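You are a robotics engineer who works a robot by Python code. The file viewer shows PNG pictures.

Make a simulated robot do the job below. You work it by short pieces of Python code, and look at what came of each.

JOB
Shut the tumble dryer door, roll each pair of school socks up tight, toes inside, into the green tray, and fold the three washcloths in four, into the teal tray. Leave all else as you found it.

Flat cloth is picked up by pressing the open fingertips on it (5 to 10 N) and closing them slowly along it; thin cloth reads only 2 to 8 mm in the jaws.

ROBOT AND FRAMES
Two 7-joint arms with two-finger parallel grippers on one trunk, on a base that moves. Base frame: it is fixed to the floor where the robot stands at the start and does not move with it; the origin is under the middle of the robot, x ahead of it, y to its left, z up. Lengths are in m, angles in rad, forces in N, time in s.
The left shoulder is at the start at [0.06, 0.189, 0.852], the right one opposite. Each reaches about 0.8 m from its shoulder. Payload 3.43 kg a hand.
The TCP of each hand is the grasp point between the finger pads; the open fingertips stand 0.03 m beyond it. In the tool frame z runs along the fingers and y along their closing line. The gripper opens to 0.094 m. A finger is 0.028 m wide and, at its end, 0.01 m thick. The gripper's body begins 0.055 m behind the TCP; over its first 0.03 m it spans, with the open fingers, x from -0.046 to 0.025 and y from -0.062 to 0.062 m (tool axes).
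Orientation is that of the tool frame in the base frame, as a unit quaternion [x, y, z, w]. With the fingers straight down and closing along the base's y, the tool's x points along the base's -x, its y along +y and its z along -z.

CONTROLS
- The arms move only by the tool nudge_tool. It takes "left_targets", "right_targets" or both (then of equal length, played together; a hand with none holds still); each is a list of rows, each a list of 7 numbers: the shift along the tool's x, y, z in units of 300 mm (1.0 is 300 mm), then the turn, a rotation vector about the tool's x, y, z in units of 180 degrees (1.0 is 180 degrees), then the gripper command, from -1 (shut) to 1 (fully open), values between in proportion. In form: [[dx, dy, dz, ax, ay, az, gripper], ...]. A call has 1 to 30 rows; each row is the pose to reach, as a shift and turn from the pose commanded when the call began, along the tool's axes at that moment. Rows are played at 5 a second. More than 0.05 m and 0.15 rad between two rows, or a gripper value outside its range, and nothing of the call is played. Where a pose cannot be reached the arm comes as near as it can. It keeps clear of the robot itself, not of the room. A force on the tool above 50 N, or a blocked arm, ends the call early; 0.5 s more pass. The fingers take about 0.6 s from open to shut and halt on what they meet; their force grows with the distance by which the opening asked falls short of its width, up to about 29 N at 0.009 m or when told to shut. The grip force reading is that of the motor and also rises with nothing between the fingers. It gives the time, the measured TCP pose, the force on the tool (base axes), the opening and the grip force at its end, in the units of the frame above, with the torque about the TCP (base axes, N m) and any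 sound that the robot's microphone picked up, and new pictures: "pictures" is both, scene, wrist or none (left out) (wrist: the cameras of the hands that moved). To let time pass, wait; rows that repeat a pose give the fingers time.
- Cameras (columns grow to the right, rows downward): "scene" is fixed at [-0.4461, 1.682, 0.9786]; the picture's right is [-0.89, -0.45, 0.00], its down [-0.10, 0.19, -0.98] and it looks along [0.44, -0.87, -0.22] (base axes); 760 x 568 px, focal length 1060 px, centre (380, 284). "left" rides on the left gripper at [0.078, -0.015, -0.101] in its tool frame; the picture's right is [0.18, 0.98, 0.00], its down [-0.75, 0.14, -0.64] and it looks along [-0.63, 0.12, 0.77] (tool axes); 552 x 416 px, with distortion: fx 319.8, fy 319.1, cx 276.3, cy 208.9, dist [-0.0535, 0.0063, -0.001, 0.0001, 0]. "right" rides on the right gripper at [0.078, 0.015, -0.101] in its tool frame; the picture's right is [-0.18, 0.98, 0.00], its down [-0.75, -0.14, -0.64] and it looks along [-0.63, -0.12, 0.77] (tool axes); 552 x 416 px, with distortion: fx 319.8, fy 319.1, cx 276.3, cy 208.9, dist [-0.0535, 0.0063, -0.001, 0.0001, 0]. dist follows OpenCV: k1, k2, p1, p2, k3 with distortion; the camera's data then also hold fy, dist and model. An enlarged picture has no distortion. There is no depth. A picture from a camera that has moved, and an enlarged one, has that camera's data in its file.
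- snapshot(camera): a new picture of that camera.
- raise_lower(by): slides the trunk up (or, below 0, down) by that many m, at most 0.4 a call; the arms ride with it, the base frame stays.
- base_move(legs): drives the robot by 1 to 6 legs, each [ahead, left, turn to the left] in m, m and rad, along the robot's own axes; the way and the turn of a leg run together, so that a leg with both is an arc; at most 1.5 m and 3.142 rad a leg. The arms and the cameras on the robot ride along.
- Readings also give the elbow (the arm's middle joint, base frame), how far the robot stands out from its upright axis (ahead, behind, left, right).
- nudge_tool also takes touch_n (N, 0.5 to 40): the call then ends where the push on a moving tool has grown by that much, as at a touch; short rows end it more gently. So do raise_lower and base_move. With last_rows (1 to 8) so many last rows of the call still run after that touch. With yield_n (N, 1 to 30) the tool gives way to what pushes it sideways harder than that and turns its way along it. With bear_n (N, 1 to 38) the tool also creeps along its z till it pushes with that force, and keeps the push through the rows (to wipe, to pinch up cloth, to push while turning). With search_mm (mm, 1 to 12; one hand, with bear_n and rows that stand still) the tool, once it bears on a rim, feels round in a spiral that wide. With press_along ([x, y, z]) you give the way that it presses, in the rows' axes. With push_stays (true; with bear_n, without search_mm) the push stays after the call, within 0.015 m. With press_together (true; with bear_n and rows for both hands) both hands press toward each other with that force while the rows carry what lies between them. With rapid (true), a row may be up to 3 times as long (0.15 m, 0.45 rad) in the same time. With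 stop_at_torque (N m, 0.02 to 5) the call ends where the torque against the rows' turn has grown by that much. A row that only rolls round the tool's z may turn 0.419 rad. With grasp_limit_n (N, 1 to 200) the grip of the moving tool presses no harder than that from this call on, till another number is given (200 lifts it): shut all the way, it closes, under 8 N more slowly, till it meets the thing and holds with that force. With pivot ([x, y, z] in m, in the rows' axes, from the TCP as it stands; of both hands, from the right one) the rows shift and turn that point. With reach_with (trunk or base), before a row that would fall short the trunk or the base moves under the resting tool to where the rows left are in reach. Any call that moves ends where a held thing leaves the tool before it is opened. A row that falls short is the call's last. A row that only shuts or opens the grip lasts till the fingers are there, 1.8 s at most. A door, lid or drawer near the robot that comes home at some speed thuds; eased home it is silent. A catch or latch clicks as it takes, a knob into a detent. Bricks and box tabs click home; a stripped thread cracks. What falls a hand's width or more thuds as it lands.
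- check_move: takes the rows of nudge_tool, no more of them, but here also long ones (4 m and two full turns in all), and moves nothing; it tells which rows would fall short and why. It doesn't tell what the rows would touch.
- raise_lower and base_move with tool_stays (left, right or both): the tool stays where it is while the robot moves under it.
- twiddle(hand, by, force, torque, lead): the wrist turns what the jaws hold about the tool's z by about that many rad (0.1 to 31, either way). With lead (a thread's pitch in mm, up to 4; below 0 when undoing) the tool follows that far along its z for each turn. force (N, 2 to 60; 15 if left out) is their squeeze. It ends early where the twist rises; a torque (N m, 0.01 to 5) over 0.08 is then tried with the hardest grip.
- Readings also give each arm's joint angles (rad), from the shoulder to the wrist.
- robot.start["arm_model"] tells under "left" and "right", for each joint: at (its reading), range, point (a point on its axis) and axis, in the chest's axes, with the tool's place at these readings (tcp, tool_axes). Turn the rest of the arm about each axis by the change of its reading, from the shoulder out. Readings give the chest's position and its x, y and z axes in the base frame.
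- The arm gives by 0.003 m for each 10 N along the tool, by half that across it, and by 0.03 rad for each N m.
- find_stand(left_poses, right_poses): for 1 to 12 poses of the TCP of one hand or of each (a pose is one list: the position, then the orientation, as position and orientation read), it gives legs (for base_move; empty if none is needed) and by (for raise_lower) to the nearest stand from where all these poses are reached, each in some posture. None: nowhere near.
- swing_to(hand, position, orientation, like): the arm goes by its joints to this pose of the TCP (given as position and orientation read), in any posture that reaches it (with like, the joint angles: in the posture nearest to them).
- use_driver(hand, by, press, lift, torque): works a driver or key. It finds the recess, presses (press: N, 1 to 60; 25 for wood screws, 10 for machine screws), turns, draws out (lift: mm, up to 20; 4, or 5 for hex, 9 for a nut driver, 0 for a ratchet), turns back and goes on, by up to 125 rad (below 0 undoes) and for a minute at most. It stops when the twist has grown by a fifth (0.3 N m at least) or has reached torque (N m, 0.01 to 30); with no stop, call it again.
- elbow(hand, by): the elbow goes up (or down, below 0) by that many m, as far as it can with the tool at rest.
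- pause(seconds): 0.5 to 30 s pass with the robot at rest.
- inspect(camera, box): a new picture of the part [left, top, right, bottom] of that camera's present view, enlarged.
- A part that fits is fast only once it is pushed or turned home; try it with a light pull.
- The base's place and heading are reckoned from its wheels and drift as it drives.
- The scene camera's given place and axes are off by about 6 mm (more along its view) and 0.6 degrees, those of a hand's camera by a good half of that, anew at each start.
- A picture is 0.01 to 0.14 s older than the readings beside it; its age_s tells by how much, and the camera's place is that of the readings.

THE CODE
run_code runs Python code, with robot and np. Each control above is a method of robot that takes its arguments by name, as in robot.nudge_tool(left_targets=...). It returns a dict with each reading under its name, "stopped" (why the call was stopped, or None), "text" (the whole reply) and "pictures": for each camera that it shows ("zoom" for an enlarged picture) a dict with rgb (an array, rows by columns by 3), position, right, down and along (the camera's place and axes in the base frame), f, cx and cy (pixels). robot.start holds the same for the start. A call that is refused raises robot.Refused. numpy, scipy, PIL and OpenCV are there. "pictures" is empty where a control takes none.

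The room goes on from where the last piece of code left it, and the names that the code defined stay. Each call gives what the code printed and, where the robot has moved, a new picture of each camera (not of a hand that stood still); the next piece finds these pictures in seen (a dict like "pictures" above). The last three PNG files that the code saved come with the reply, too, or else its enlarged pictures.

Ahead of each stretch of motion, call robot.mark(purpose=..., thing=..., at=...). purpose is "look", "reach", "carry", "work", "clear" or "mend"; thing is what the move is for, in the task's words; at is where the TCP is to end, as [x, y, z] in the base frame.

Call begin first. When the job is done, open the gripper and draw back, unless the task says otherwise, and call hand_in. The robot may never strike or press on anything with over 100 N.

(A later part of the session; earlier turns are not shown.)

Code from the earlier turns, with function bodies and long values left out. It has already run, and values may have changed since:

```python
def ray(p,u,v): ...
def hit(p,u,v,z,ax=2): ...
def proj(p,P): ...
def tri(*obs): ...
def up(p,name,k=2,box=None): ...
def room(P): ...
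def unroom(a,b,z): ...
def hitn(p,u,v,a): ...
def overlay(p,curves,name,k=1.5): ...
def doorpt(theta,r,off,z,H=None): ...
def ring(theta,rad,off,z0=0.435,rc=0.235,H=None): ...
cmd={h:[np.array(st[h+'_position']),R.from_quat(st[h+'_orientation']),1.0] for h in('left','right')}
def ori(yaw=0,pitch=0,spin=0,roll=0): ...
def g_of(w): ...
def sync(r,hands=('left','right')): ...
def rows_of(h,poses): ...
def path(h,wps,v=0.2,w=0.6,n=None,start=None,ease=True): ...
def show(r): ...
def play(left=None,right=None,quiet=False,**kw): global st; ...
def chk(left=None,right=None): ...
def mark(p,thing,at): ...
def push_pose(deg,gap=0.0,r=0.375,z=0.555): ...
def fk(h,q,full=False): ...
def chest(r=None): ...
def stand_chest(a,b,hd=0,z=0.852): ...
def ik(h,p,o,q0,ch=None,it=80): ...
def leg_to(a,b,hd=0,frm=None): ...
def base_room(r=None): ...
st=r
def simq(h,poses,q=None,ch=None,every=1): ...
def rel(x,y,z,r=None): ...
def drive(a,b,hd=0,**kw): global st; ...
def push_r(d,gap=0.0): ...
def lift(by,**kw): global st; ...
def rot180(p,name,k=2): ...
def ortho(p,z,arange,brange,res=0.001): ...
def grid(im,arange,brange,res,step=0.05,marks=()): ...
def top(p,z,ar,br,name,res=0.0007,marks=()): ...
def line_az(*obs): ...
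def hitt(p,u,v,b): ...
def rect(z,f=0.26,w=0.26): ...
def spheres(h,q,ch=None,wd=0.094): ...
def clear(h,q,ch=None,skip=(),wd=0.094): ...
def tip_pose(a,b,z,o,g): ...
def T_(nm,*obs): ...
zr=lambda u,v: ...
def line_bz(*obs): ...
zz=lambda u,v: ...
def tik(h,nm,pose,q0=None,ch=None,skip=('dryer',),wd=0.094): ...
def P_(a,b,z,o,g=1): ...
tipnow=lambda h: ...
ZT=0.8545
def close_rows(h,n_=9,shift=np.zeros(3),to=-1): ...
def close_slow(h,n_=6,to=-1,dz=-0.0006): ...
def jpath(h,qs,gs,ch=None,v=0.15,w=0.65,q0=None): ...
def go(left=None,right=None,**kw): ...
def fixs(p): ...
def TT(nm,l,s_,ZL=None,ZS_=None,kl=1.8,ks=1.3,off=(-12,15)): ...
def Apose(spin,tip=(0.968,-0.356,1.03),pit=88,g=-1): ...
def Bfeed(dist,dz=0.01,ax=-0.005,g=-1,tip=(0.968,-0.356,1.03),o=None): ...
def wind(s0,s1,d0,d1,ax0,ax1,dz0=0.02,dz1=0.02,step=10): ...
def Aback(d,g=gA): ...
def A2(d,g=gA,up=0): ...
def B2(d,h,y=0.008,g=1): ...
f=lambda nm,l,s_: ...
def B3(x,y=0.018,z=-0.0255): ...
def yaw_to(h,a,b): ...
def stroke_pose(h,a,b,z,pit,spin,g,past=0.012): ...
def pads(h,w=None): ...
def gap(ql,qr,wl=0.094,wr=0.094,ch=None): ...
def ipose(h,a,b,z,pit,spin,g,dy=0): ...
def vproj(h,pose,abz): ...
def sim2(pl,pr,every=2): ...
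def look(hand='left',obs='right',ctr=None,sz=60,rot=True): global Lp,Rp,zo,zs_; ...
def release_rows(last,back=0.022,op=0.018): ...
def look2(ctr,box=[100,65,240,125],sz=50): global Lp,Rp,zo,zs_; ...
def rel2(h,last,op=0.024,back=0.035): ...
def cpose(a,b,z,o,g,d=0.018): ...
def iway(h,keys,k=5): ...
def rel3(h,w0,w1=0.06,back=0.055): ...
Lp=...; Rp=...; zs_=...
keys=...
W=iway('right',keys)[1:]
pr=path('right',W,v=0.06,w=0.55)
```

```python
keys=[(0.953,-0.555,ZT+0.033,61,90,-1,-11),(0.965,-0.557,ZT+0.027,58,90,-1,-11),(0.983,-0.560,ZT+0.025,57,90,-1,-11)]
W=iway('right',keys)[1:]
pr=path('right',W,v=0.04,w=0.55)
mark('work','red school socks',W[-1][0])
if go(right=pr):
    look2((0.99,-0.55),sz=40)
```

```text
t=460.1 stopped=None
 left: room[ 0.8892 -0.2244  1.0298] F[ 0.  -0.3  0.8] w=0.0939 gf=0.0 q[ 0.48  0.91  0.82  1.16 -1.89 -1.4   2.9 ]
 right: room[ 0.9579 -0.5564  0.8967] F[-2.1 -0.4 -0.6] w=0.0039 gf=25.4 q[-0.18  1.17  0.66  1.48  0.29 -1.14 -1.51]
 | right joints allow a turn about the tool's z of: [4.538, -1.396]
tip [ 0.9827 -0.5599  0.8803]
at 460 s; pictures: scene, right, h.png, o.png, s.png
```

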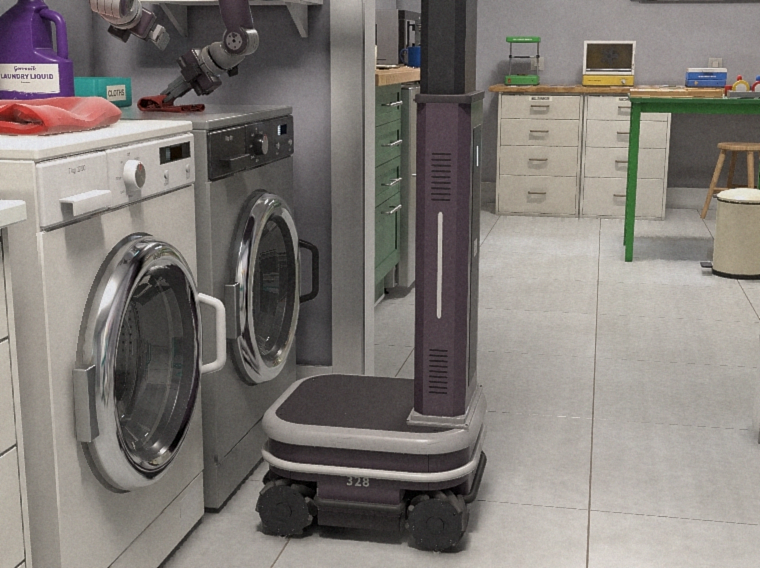

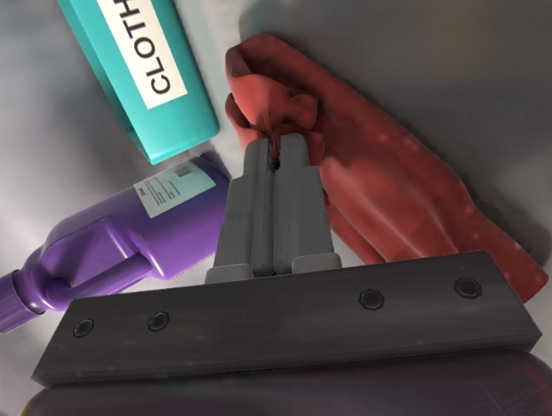

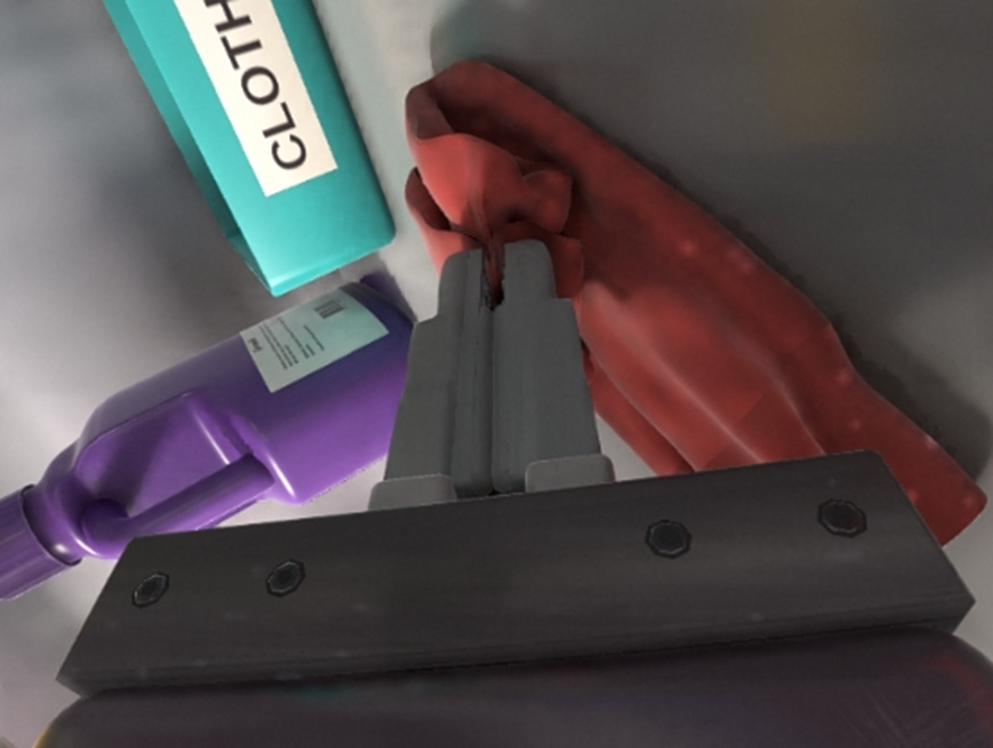

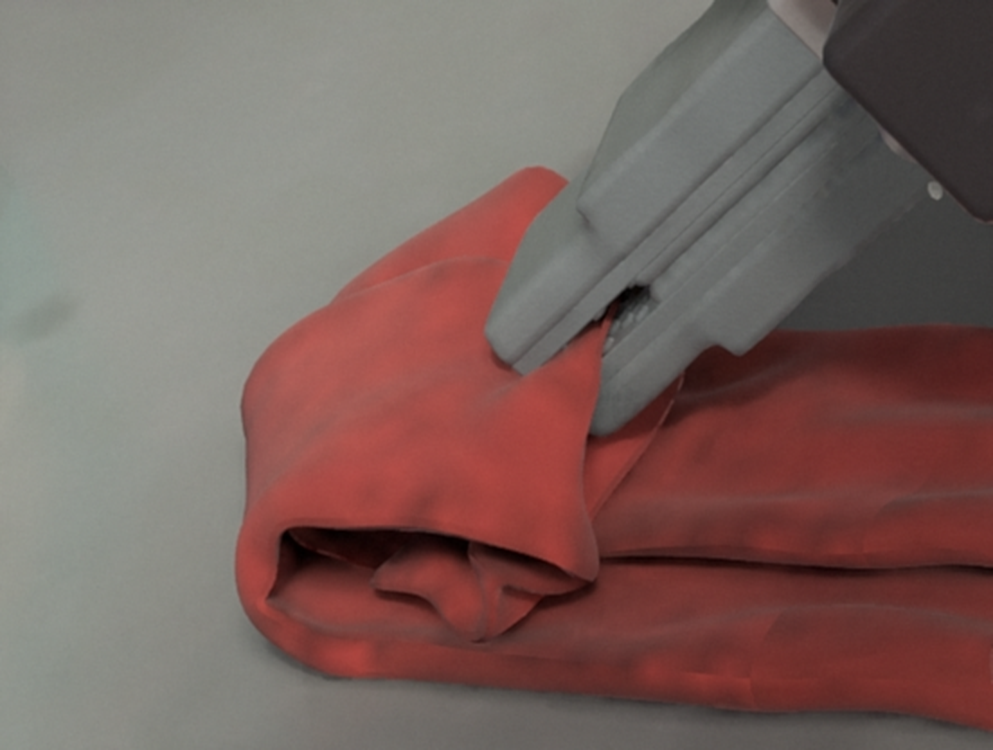

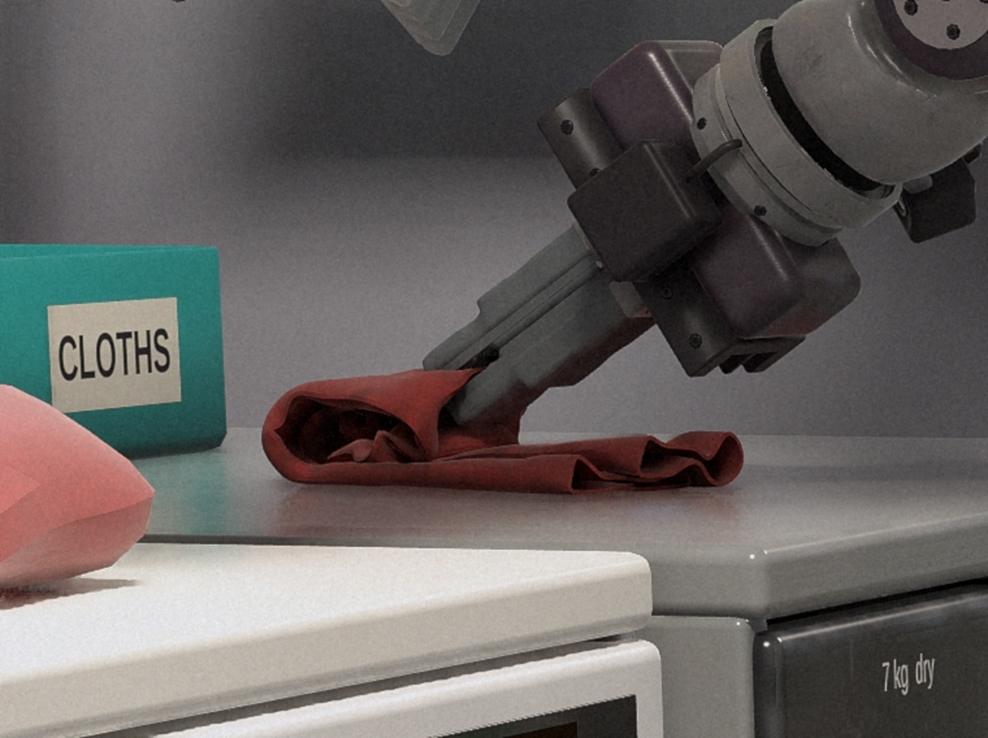

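```python
qv=tik('right','vert',ipose('right',1.01,-0.565,ZT+0.01,0,80,-1),q0=[0,1.4,-0.1,1.3,0,0.5,-1.4])
qp=np.array(st['right_joint angles'])
for yw,pit,s_ in[(-90,62,150),(-90,62,170),(-95,64,175),(-90,55,90),(-100,55,90),(-90,58,120),(-80,60,160),(-100,62,140)]:
    P=tip_pose(1.005,-0.532,ZT+0.022,ori(yw,pit,s_),-1)
    ql=tik('left',str((yw,pit,s_)),P,wd=0.0)
    print('   ',gap(ql,qv),gap(ql,qp))
```

```text
vert [-0.03  1.49 -0.13  1.18  0.    0.6  -1.4 ] 0.0001 {}
(-90, 62, 150) [-0.25  1.74 -0.13  1.1  -1.47 -0.99  3.  ] 0.0491 {}
    (0.015, 'fing', 'body') (0.03, 'fing', 'body')
(-90, 62, 170) [-0.27  1.65 -0.1   1.36 -1.23 -0.99  3.  ] 0.0905 {}
    (0.034, 'fing', 'body') (-0.0, 'fing', 'body')
(-95, 64, 175) [-0.26  1.66 -0.12  1.4  -1.26 -1.04  3.  ] 0.1144 {}
    (0.032, 'fing', 'body') (-0.005, 'fing', 'body')
(-90, 55, 90) [-0.27  1.82  0.15  0.31 -1.93 -1.    2.62] 0.0002 {}
    (-0.009, 'fing', 'body') (-0.003, 'fing', 'fing')
(-100, 55, 90) [-0.26  1.93 -0.15  0.49 -2.03 -1.11  2.58] 0.0222 {}
    (-0.007, 'fing', 'body') (-0.004, 'fing', 'fing')
(-90, 58, 120) [-0.25  1.96 -0.21  0.64 -1.82 -1.01  3.  ] 0.0027 {}
    (0.002, 'fing', 'body') (0.021, 'fing', 'fing')
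(-80, 60, 160) [-0.29  1.79 -0.35  1.4  -1.18 -0.92  3.  ] 0.0459 {}
    (0.029, 'fing', 'body') (0.018, 'fing', 'body')
(-100, 62, 140) [-0.23  1.75 -0.02  0.82 -1.73 -1.08  3.  ] 0.054 {}
    (0.003, 'fing', 'body') (0.016, 'fing', 'fing')
at 460 s; pictures: none, as the robot has not moved
```

```python
for yw,pit,s_ in[(-90,64,180),(-85,64,185),(-90,62,200),(-80,64,180),(-90,58,230),(-90,55,270)]:
  for a_ in (1.005,0.955):
    P=tip_pose(a_,-0.532,ZT+0.022,ori(yw,pit,s_),-1)
    ql=tik('left',str((a_,yw,pit,s_)),P,q0=[-0.25,1.7,0.1,0.7,-1.8,-1.1,-2.0],wd=0.0,skip=())
    d=a_-1.005
    qv=ik('right',*ipose('right',1.01+d,-0.565,ZT+0.01,0,80,-1)[:2],[0,1.4,-0.1,1.3,0,0.5,-1.4],None,it=200)[0]
    qp=ik('right',*ipose('right',0.995+d,-0.562,ZT+0.027,57,90,-1,-11)[:2],st['right_joint angles'],None,it=200)[0]
    print('   ',gap(ql,qv,0,0.03),gap(ql,qp,0,0.02))
```

```text
(1.005, -90, 64, 180) [-0.23  2.12 -0.21  0.34 -1.81 -1.11 -2.14] 0.0045 {'dryer': (0.025, 'fing')}
    (0.026, 'fing', 'fing') (0.028, 'fing', 'fing')
(0.955, -90, 64, 180) [-0.26  1.65  0.25  0.72 -1.6  -1.06 -2.56] 0.0 {'dryer': (0.023, 'fing')}
    (0.026, 'fing', 'fing') (0.029, 'fing', 'fing')
(1.005, -85, 64, 185) [-0.24  1.86  0.06  0.51 -1.65 -1.02 -2.24] 0.0001 {'dryer': (0.022, 'body')}
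    (0.024, 'fing', 'fing') (0.028, 'fing', 'fing')
(0.955, -85, 64, 185) [-0.27  1.57  0.32  0.81 -1.46 -1.01 -2.57] 0.0001 {'dryer': (0.022, 'body')}
    (0.024, 'fing', 'fing') (0.028, 'fing', 'fing')
(1.005, -90, 62, 200) [-0.24  2.11 -0.21  0.34 -1.84 -1.1  -1.77] 0.0019 {'dryer': (0.018, 'body')}
    (0.024, 'fing', 'fing') (0.027, 'fing', 'fing')
(0.955, -90, 62, 200) [-0.26  1.63  0.22  0.79 -1.6  -1.02 -2.21] 0.0001 {'dryer': (0.017, 'body')}
    (0.024, 'fing', 'fing') (0.027, 'fing', 'fing')
(1.005, -80, 64, 180) [-0.26  1.72  0.19  0.63 -1.49 -0.96 -2.47] 0.0001 {'dryer': (0.023, 'fing')}
    (0.023, 'fing', 'fing') (0.027, 'fing', 'fing')
(0.955, -80, 64, 180) [-0.28  1.5   0.4   0.86 -1.32 -0.98 -2.74] 0.0 {'dryer': (0.023, 'fing')}
    (0.023, 'fing', 'fing') (0.027, 'fing', 'fing')
(1.005, -90, 58, 230) [-0.25  1.95 -0.11  0.49 -1.86 -1.03 -1.3 ] 0.0001 {'dryer': (0.015, 'body')}
    (0.022, 'fing', 'fing') (0.024, 'fing', 'fing')
(0.955, -90, 58, 230) [-0.28  1.6   0.17  0.88 -1.62 -0.95 -1.68] 0.0 {'dryer': (0.015, 'body')}
    (0.022, 'fing', 'fing') (0.024, 'fing', 'fing')
(1.005, -90, 55, 270) [-0.27  1.89 -0.13  0.6  -1.88 -0.98 -0.61] 0.0002 {'bottle': (0.043, 'cam'), 'dryer': (0.021, 'fing')}
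    (0.018, 'body', 'body') (0.022, 'body', 'body')
(0.955, -90, 55, 270) [-0.29  1.6   0.1   0.97 -1.64 -0.9  -0.98] 0.0001 {'dryer': (0.021, 'fing')}
    (0.018, 'body', 'body') (0.022, 'body', 'body')
at 460 s; pictures: none, as the robot has not moved
```

```python
oPin=ori(-82,64,180)
HL=tip_pose(1.0,-0.475,0.925,oPin,-1)
mark('reach','red school socks',HL[0])
ang=np.radians(300);N=14
u=np.arange(1,N+1)/N;u=u-0.06*np.sin(2*np.pi*u)/(2*np.pi)
rows=[[0,0,0,0,0,float(ang*x/np.pi),float(max(-1,1-3*x))] for x in u]
print(np.diff(np.r_[0,u]).max()*ang)
r=robot.nudge_tool(left_targets=rows);st=r;sync(r,['left']);cmd['left'][2]=-1;show(r)
pl=path('left',[tip_pose(0.95,-0.37,0.985,ori(-80,70,195),-1),HL],v=0.12,w=0.6)
keys=[(0.983,-0.560,ZT+0.025,57,90,-1,-11),(0.989,-0.561,ZT+0.024,40,84,-1,-4),(0.993,-0.562,ZT+0.021,20,78,-1,0),(0.996,-0.562,ZT+0.014,-3,77,-1,0)]
pr=path('right',iway('right',keys)[1:],v=0.06,w=0.55)
sim2(pl,pr,2)
```

```text
0.39569331238323446
t=463.5 stopped=None
 left: room[ 0.8895 -0.2246  1.0302] F[ 0.2 -0.1  0.6] w=0.0141 gf=0.0 q[ 0.48  0.7   1.48  0.43 -1.92 -1.49 -2.08]
 right: room[ 0.9579 -0.5564  0.8966] F[-2.  -0.7 -0.7] w=0.0039 gf=25.7 q[-0.18  1.17  0.66  1.47  0.29 -1.14 -1.51]
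 | left joints allow a turn about the tool's z of: [1.047, -5.411]
0 [ 0.43  0.72  1.47  0.41 -1.9  -1.47 -2.1 ] 0.0 [-0.15  1.15  0.64  1.49  0.24 -1.07 -1.51] 0.0 (0.229, 'fing', 'fore') {} {}
2 [ 0.34  0.74  1.46  0.38 -1.84 -1.41 -2.14] 0.0 [-0.1   1.09  0.59  1.52  0.14 -0.85 -1.48] 0.0 (0.209, 'fing', 'wrist') {} {}
4 [ 0.23  0.81  1.43  0.33 -1.78 -1.33 -2.2 ] 0.0 [-0.06  1.06  0.5   1.52  0.06 -0.52 -1.43] 0.0 (0.177, 'fing', 'body') {} {}
6 [ 0.1   0.91  1.35  0.26 -1.73 -1.24 -2.24] 0.0 [-0.04  1.09  0.38  1.43 -0.   -0.13 -1.36] 0.0 (0.127, 'fing', 'body') {} {}
8 [-0.    1.07  1.22  0.18 -1.71 -1.17 -2.27] 0.0 [-0.04  1.19  0.26  1.29  0.    0.24 -1.36] 0.0 (0.087, 'fing', 'body') {} {}
10 [-0.08  1.22  1.07  0.12 -1.71 -1.11 -2.27] 0.0 [-0.04  1.3   0.16  1.13  0.    0.53 -1.35] 0.0 (0.058, 'fing', 'body') {} {}
12 [-0.13  1.36  0.92  0.08 -1.73 -1.07 -2.27] 0.0 [-0.04  1.37  0.12  1.05  0.    0.66 -1.35] 0.0 (0.042, 'fing', 'body') {} {}
at 464 s; pictures: scene, left
```

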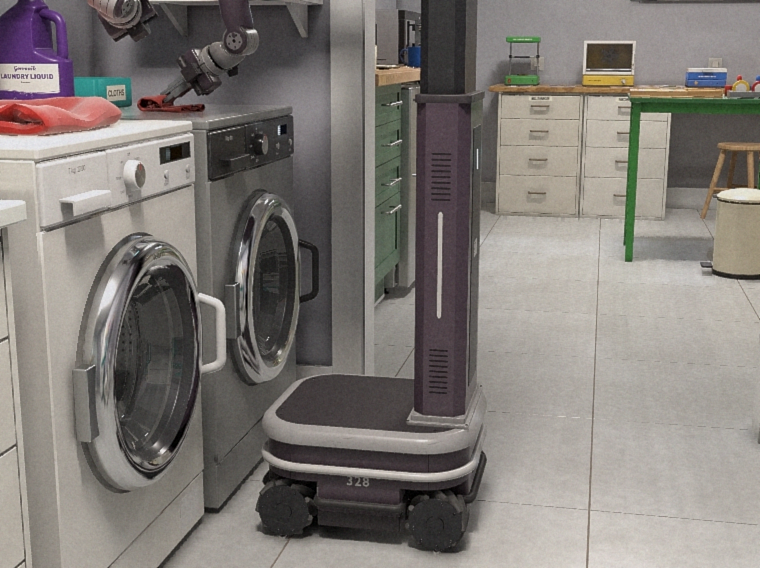

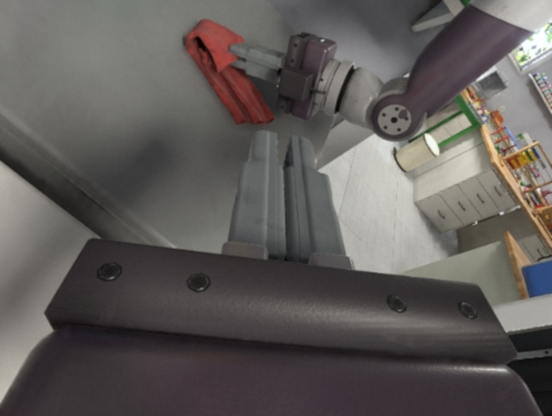

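```python
def look3(box=[100,65,240,125]):
    global Lp,Rp,zs_
    Lp=robot.snapshot(camera='left')['pictures']['left'];Rp=robot.snapshot(camera='right')['pictures']['right'];up(Rp,'h.png',2.4,box=[90,0,500,300]);up(Lp,'o.png',2.4,box=[70,0,480,300])
    zs_=robot.inspect(camera='scene',box=box)['pictures']['zoom'];up(zs_,'s.png',1.3)
    print('tips R',tipnow('right'),'L',tipnow('left'))
pr=[pr[0]]*0+pr
if go(left=pl,right=pr): look3()
```

```text
t=467.5 stopped=None
 left: room[ 0.9961 -0.4475  0.9371] F[ 0.1 -0.2  0.2] w=0.0 gf=16.3 q[-0.13  1.32  0.84  0.3  -1.67 -1.06 -2.37]
 right: room[ 0.9978 -0.5614  0.8985] F[-0.2 -0.5  2.1] w=0.0036 gf=24.9 q[-0.04  1.43 -0.04  1.17  0.    0.64 -1.35]
 | left joints allow a turn about the tool's z of: [0.698, -5.585] | right joints allow a turn about the tool's z of: [4.363, -1.571]
tips R [ 0.9962 -0.5614  0.8685] L [ 0.9999 -0.4742  0.9241]
at 468 s; pictures: scene, right, left, h.png, o.png, s.png
```

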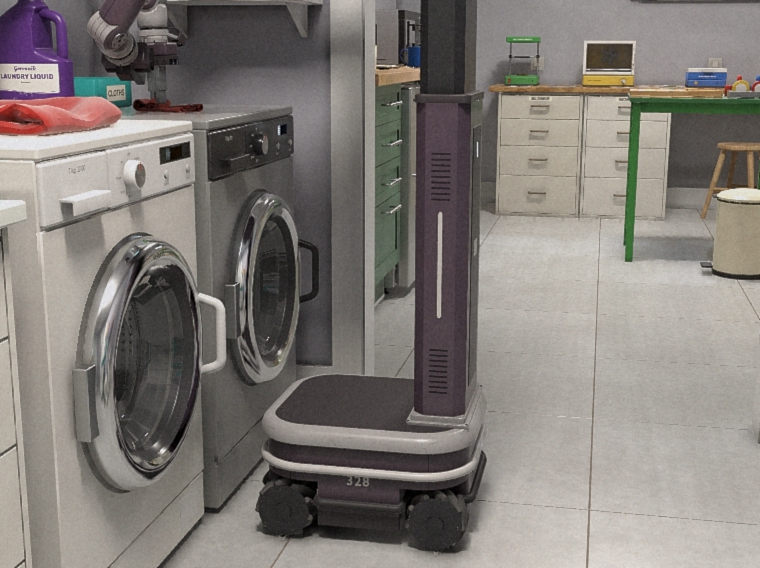

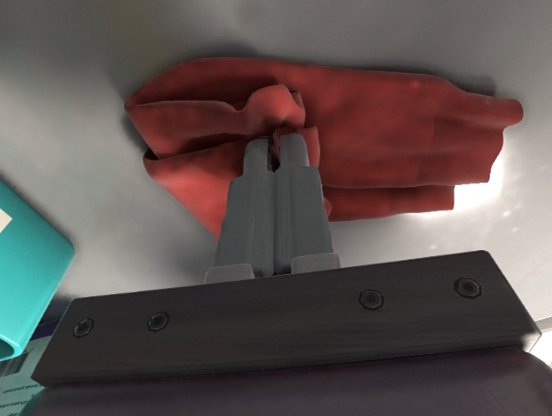

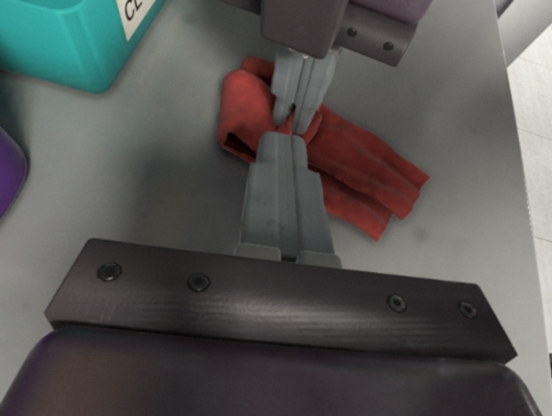

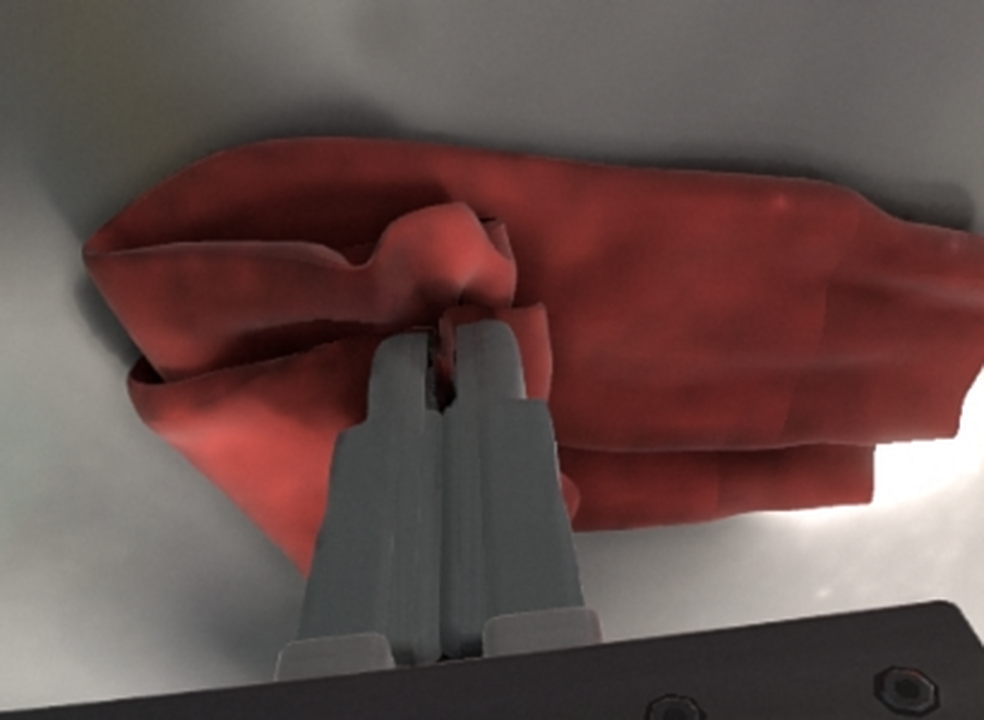

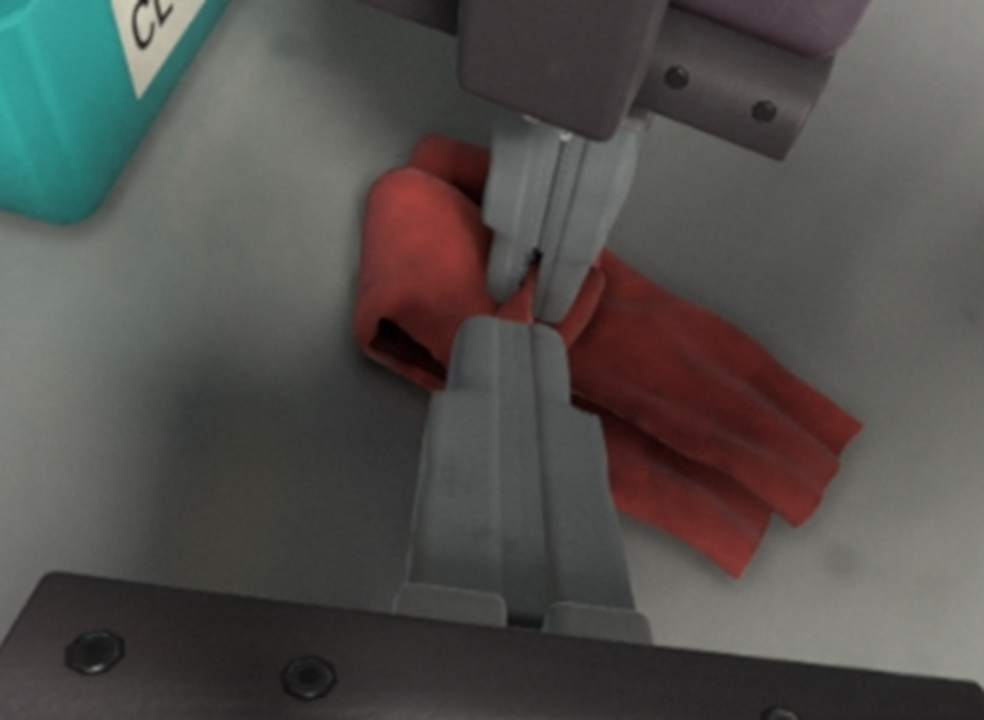

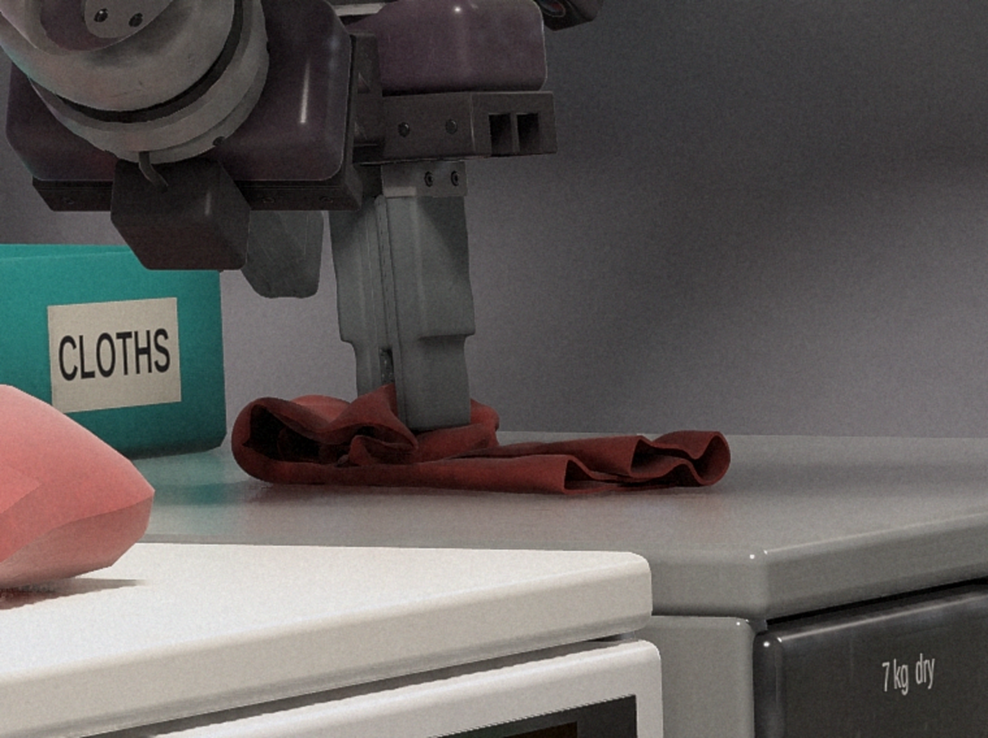

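```python
hd=np.radians(-10.5);u_=np.array([np.cos(hd),np.sin(hd)])
cF=np.array([0.996,-0.562])+u_*0.002   # far finger's inner face
def farfix(w,z,pit): 
    c=cF-u_*w/2;return ipose('right',c[0],c[1],z+np.sin(np.radians(-pit))*(w/2+0.005),pit,77,g_of(w))
pr=[farfix(0.012,ZT+0.0135,-4),farfix(0.02,ZT+0.0135,-6),farfix(0.03,ZT+0.0135,-7),farfix(0.04,ZT+0.0135,-7),farfix(0.04,ZT+0.0135,-7)]
mark('reach','red school socks',pr[-1][0])
if go(right=pr): look3()
```

```text
t=468.7 stopped=None
 left: room[ 0.9961 -0.4476  0.9371] F[ 0.2 -0.2  0.2] w=0.0 gf=16.9 q[-0.13  1.32  0.84  0.3  -1.67 -1.06 -2.37]
 right: room[ 0.9816 -0.5573  0.9006] F[ 0.6 -0.2  2. ] w=0.0396 gf=0.1 q[-0.05  1.42 -0.04  1.18  0.    0.7  -1.34]
 | right joints allow a turn about the tool's z of: [4.363, -1.571]
tips R [ 0.978  -0.5575  0.8708] L [ 0.9999 -0.4743  0.9241]
at 469 s; pictures: scene, right, h.png, o.png, s.png
```

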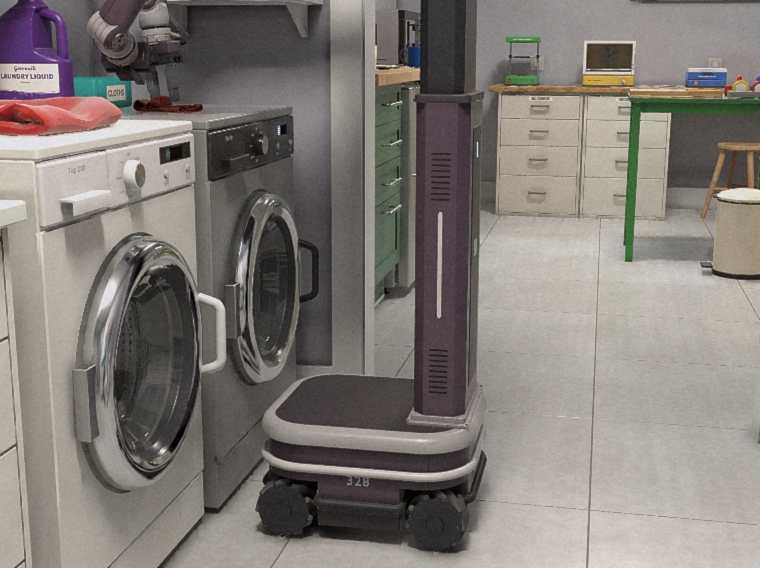

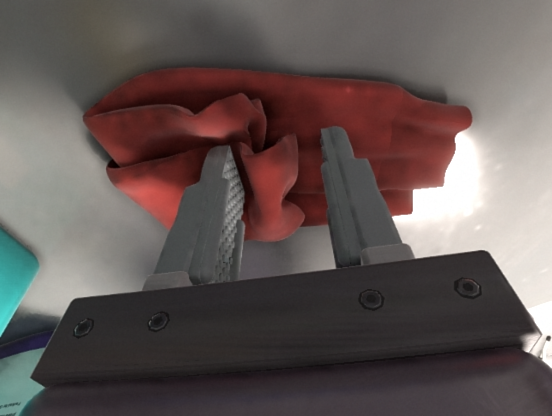

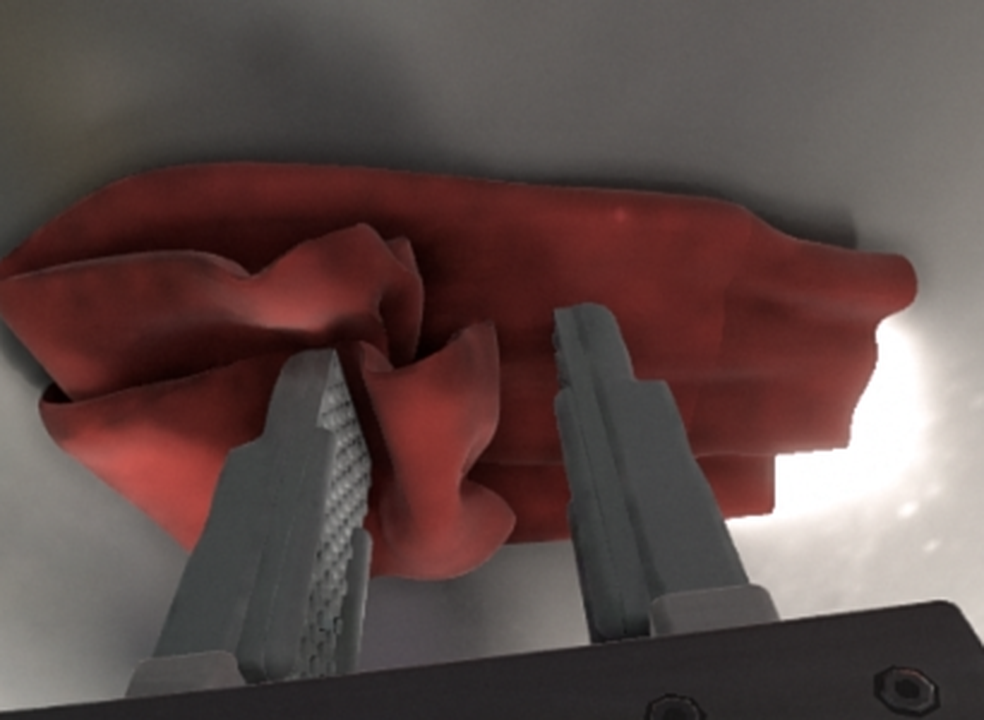

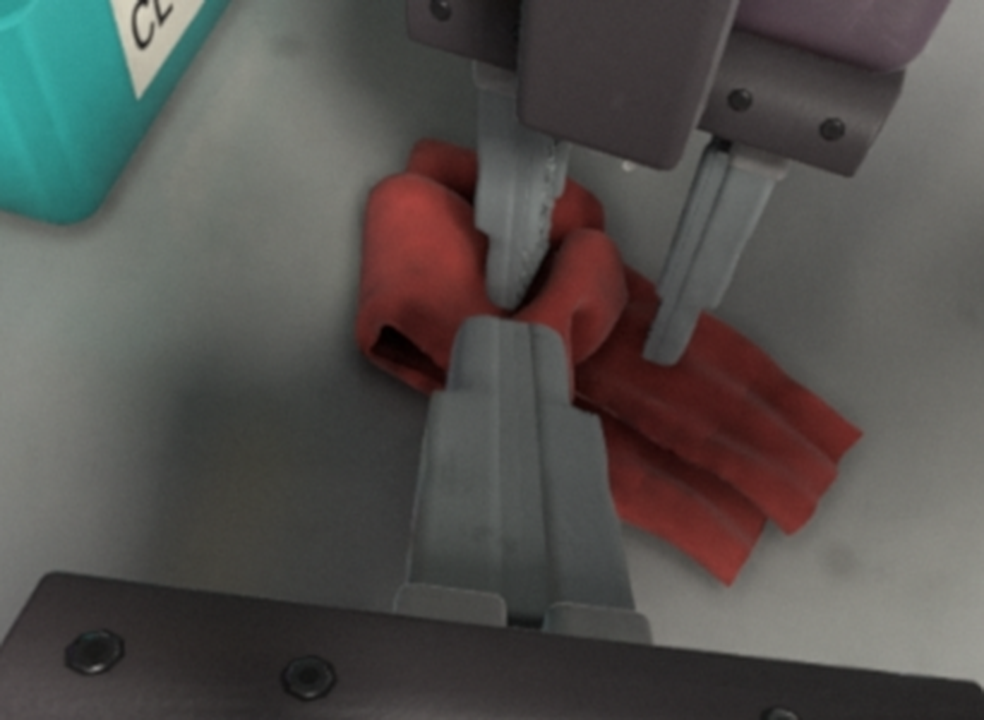

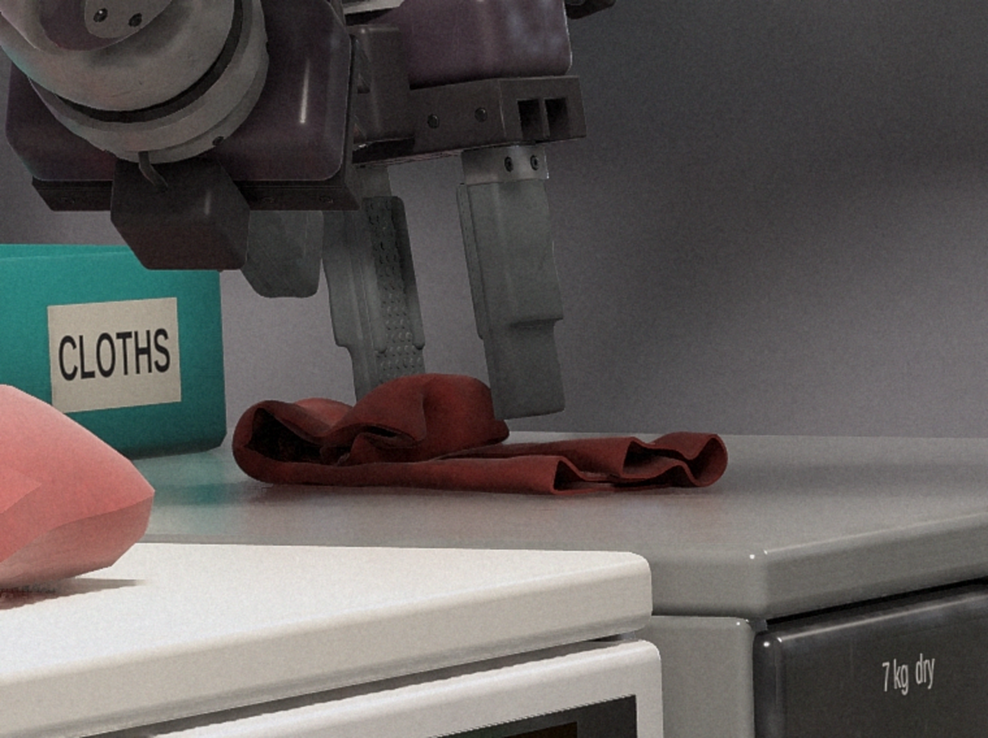

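```python
pr=[farfix(0.04,ZT+0.013,-2),farfix(0.04,ZT+0.013,2),farfix(0.032,ZT+0.0125,2),farfix(0.024,ZT+0.012,2),farfix(0.016,ZT+0.0115,1),farfix(0.008,ZT+0.011,0)]
pr+=[(pr[-1][0],pr[-1][1],-1)]
if go(right=pr): look3()
```

```text
t=470.8 stopped=None
 left: room[ 0.9961 -0.4475  0.9371] F[ 0.1 -0.2  0.3] w=0.0 gf=16.4 q[-0.13  1.32  0.84  0.3  -1.67 -1.06 -2.37]
 right: room[ 0.9941 -0.5605  0.8958] F[-0.2  0.1  3.5] w=0.0042 gf=26.1 q[-0.04  1.39 -0.    1.24 -0.    0.52 -1.34]
 | right joints allow a turn about the tool's z of: [4.363, -1.571]
tips R [ 0.9941 -0.5606  0.8658] L [ 0.9999 -0.4742  0.9241]
at 471 s; pictures: scene, right, h.png, o.png, s.png
```

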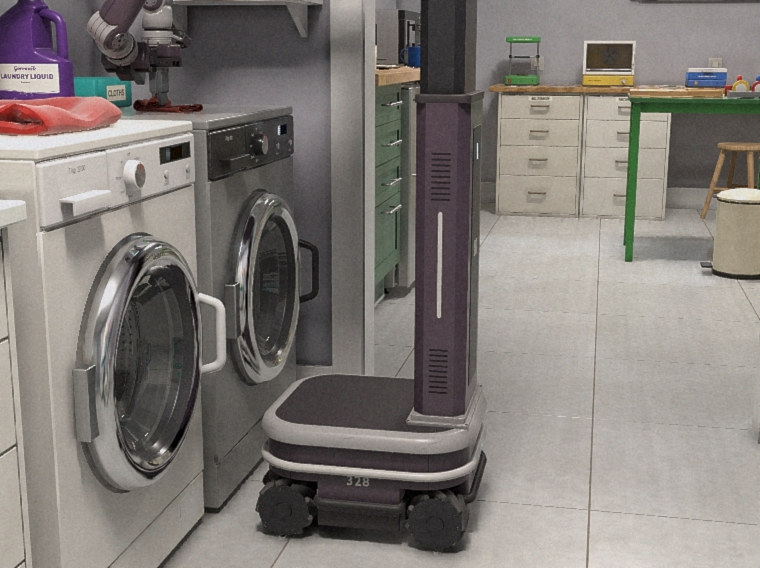

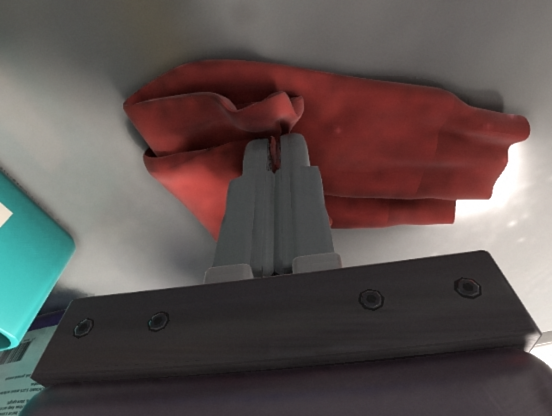

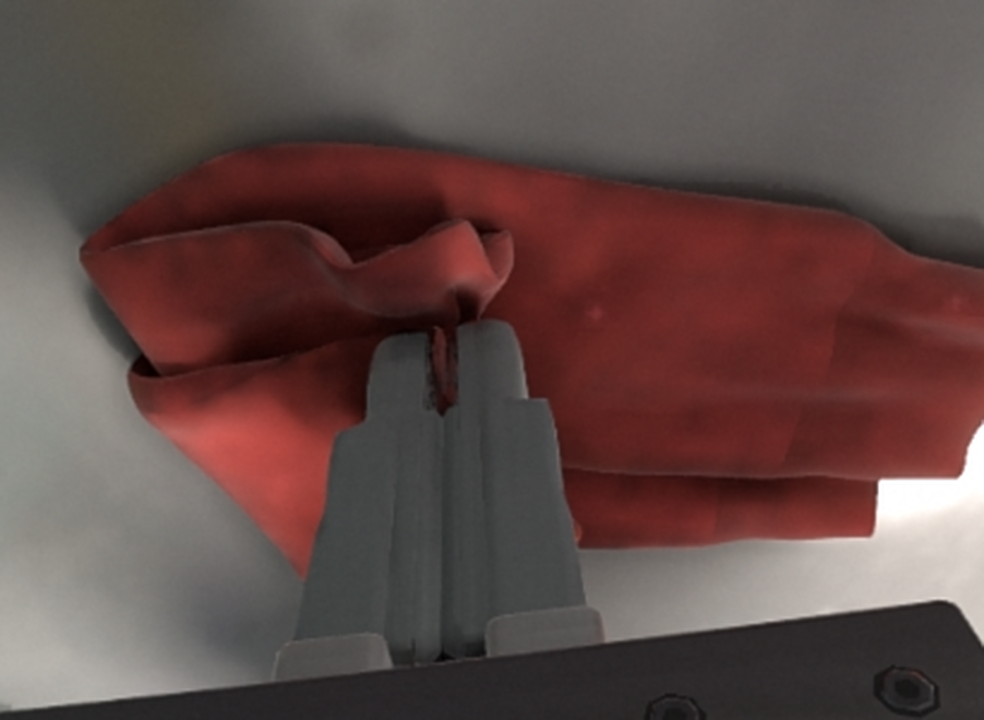

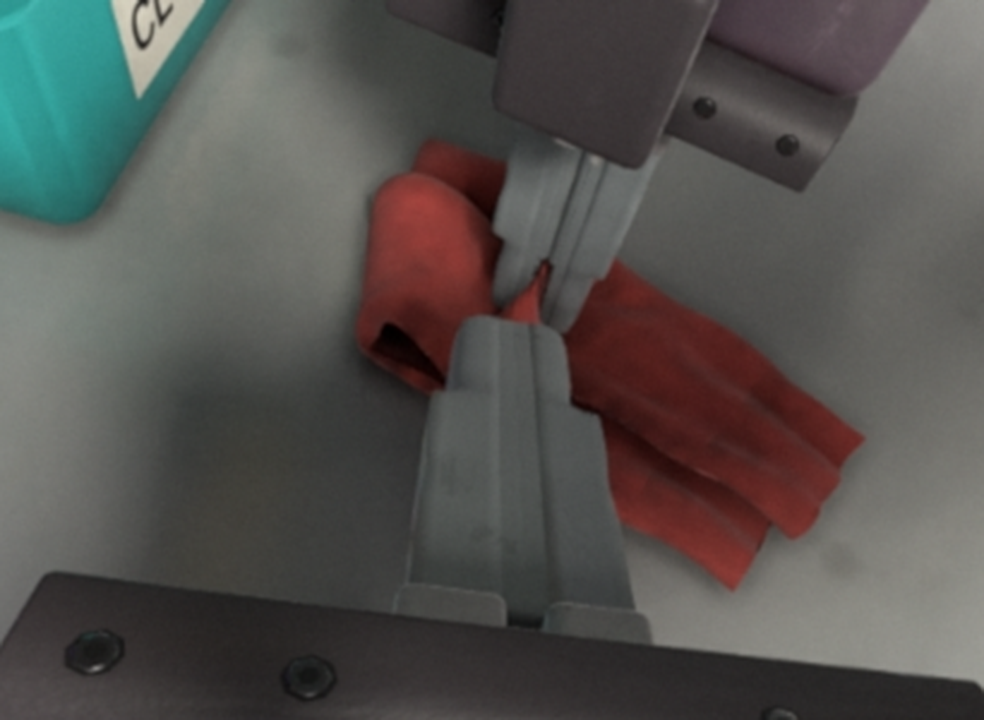

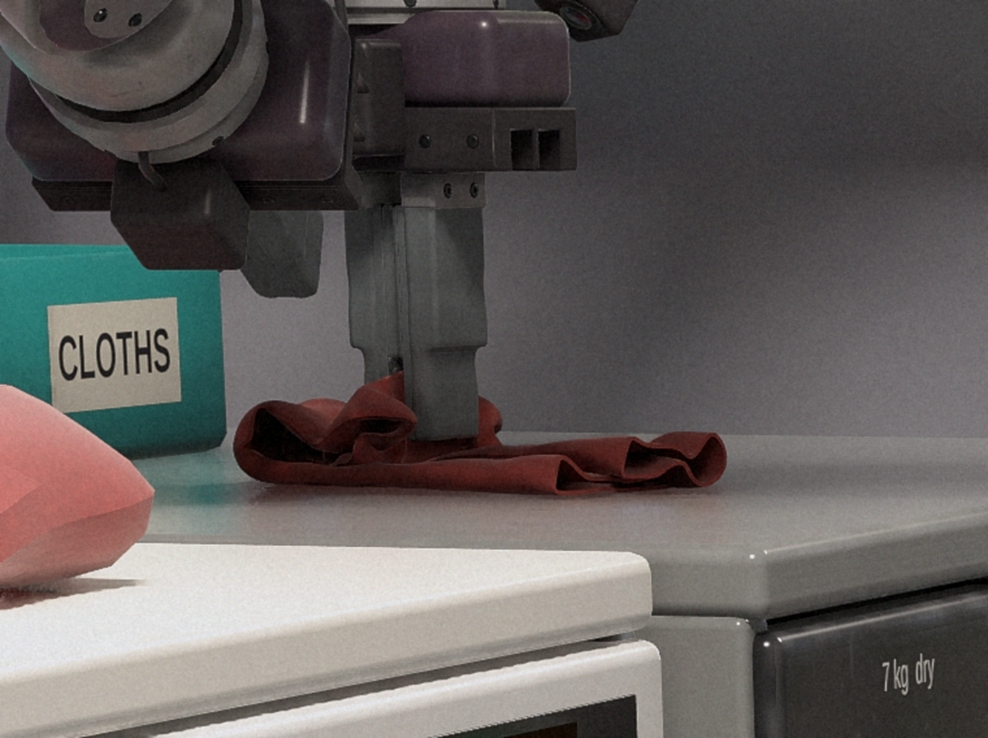

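```python
keys=[(0.994,-0.5606,ZT+0.011,0,77,-1,0),(1.003,-0.562,ZT+0.03,8,77,-1,0),(1.012,-0.563,ZT+0.048,16,77,-1,0)]
pr=path('right',iway('right',keys)[1:],v=0.05,w=0.55)
mark('work','red school socks',pr[-1][0])
if go(right=pr): look3()
```

```text
t=472.3 stopped=None
 left: room[ 0.9962 -0.4475  0.9371] F[0.1 0.  0.4] w=0.0 gf=16.7 q[-0.13  1.32  0.84  0.3  -1.67 -1.06 -2.37]
 right: room[ 1.0037 -0.5622  0.9313] F[-0.6  0.  -0.3] w=0.0042 gf=26.7 q[-0.04  1.17  0.1   1.51  0.04  0.08 -1.39]
 | right joints allow a turn about the tool's z of: [4.363, -1.745]
tips R [ 1.012  -0.5618  0.9025] L [ 1.     -0.4742  0.9241]
at 472 s; pictures: scene, right, h.png, o.png, s.png
```

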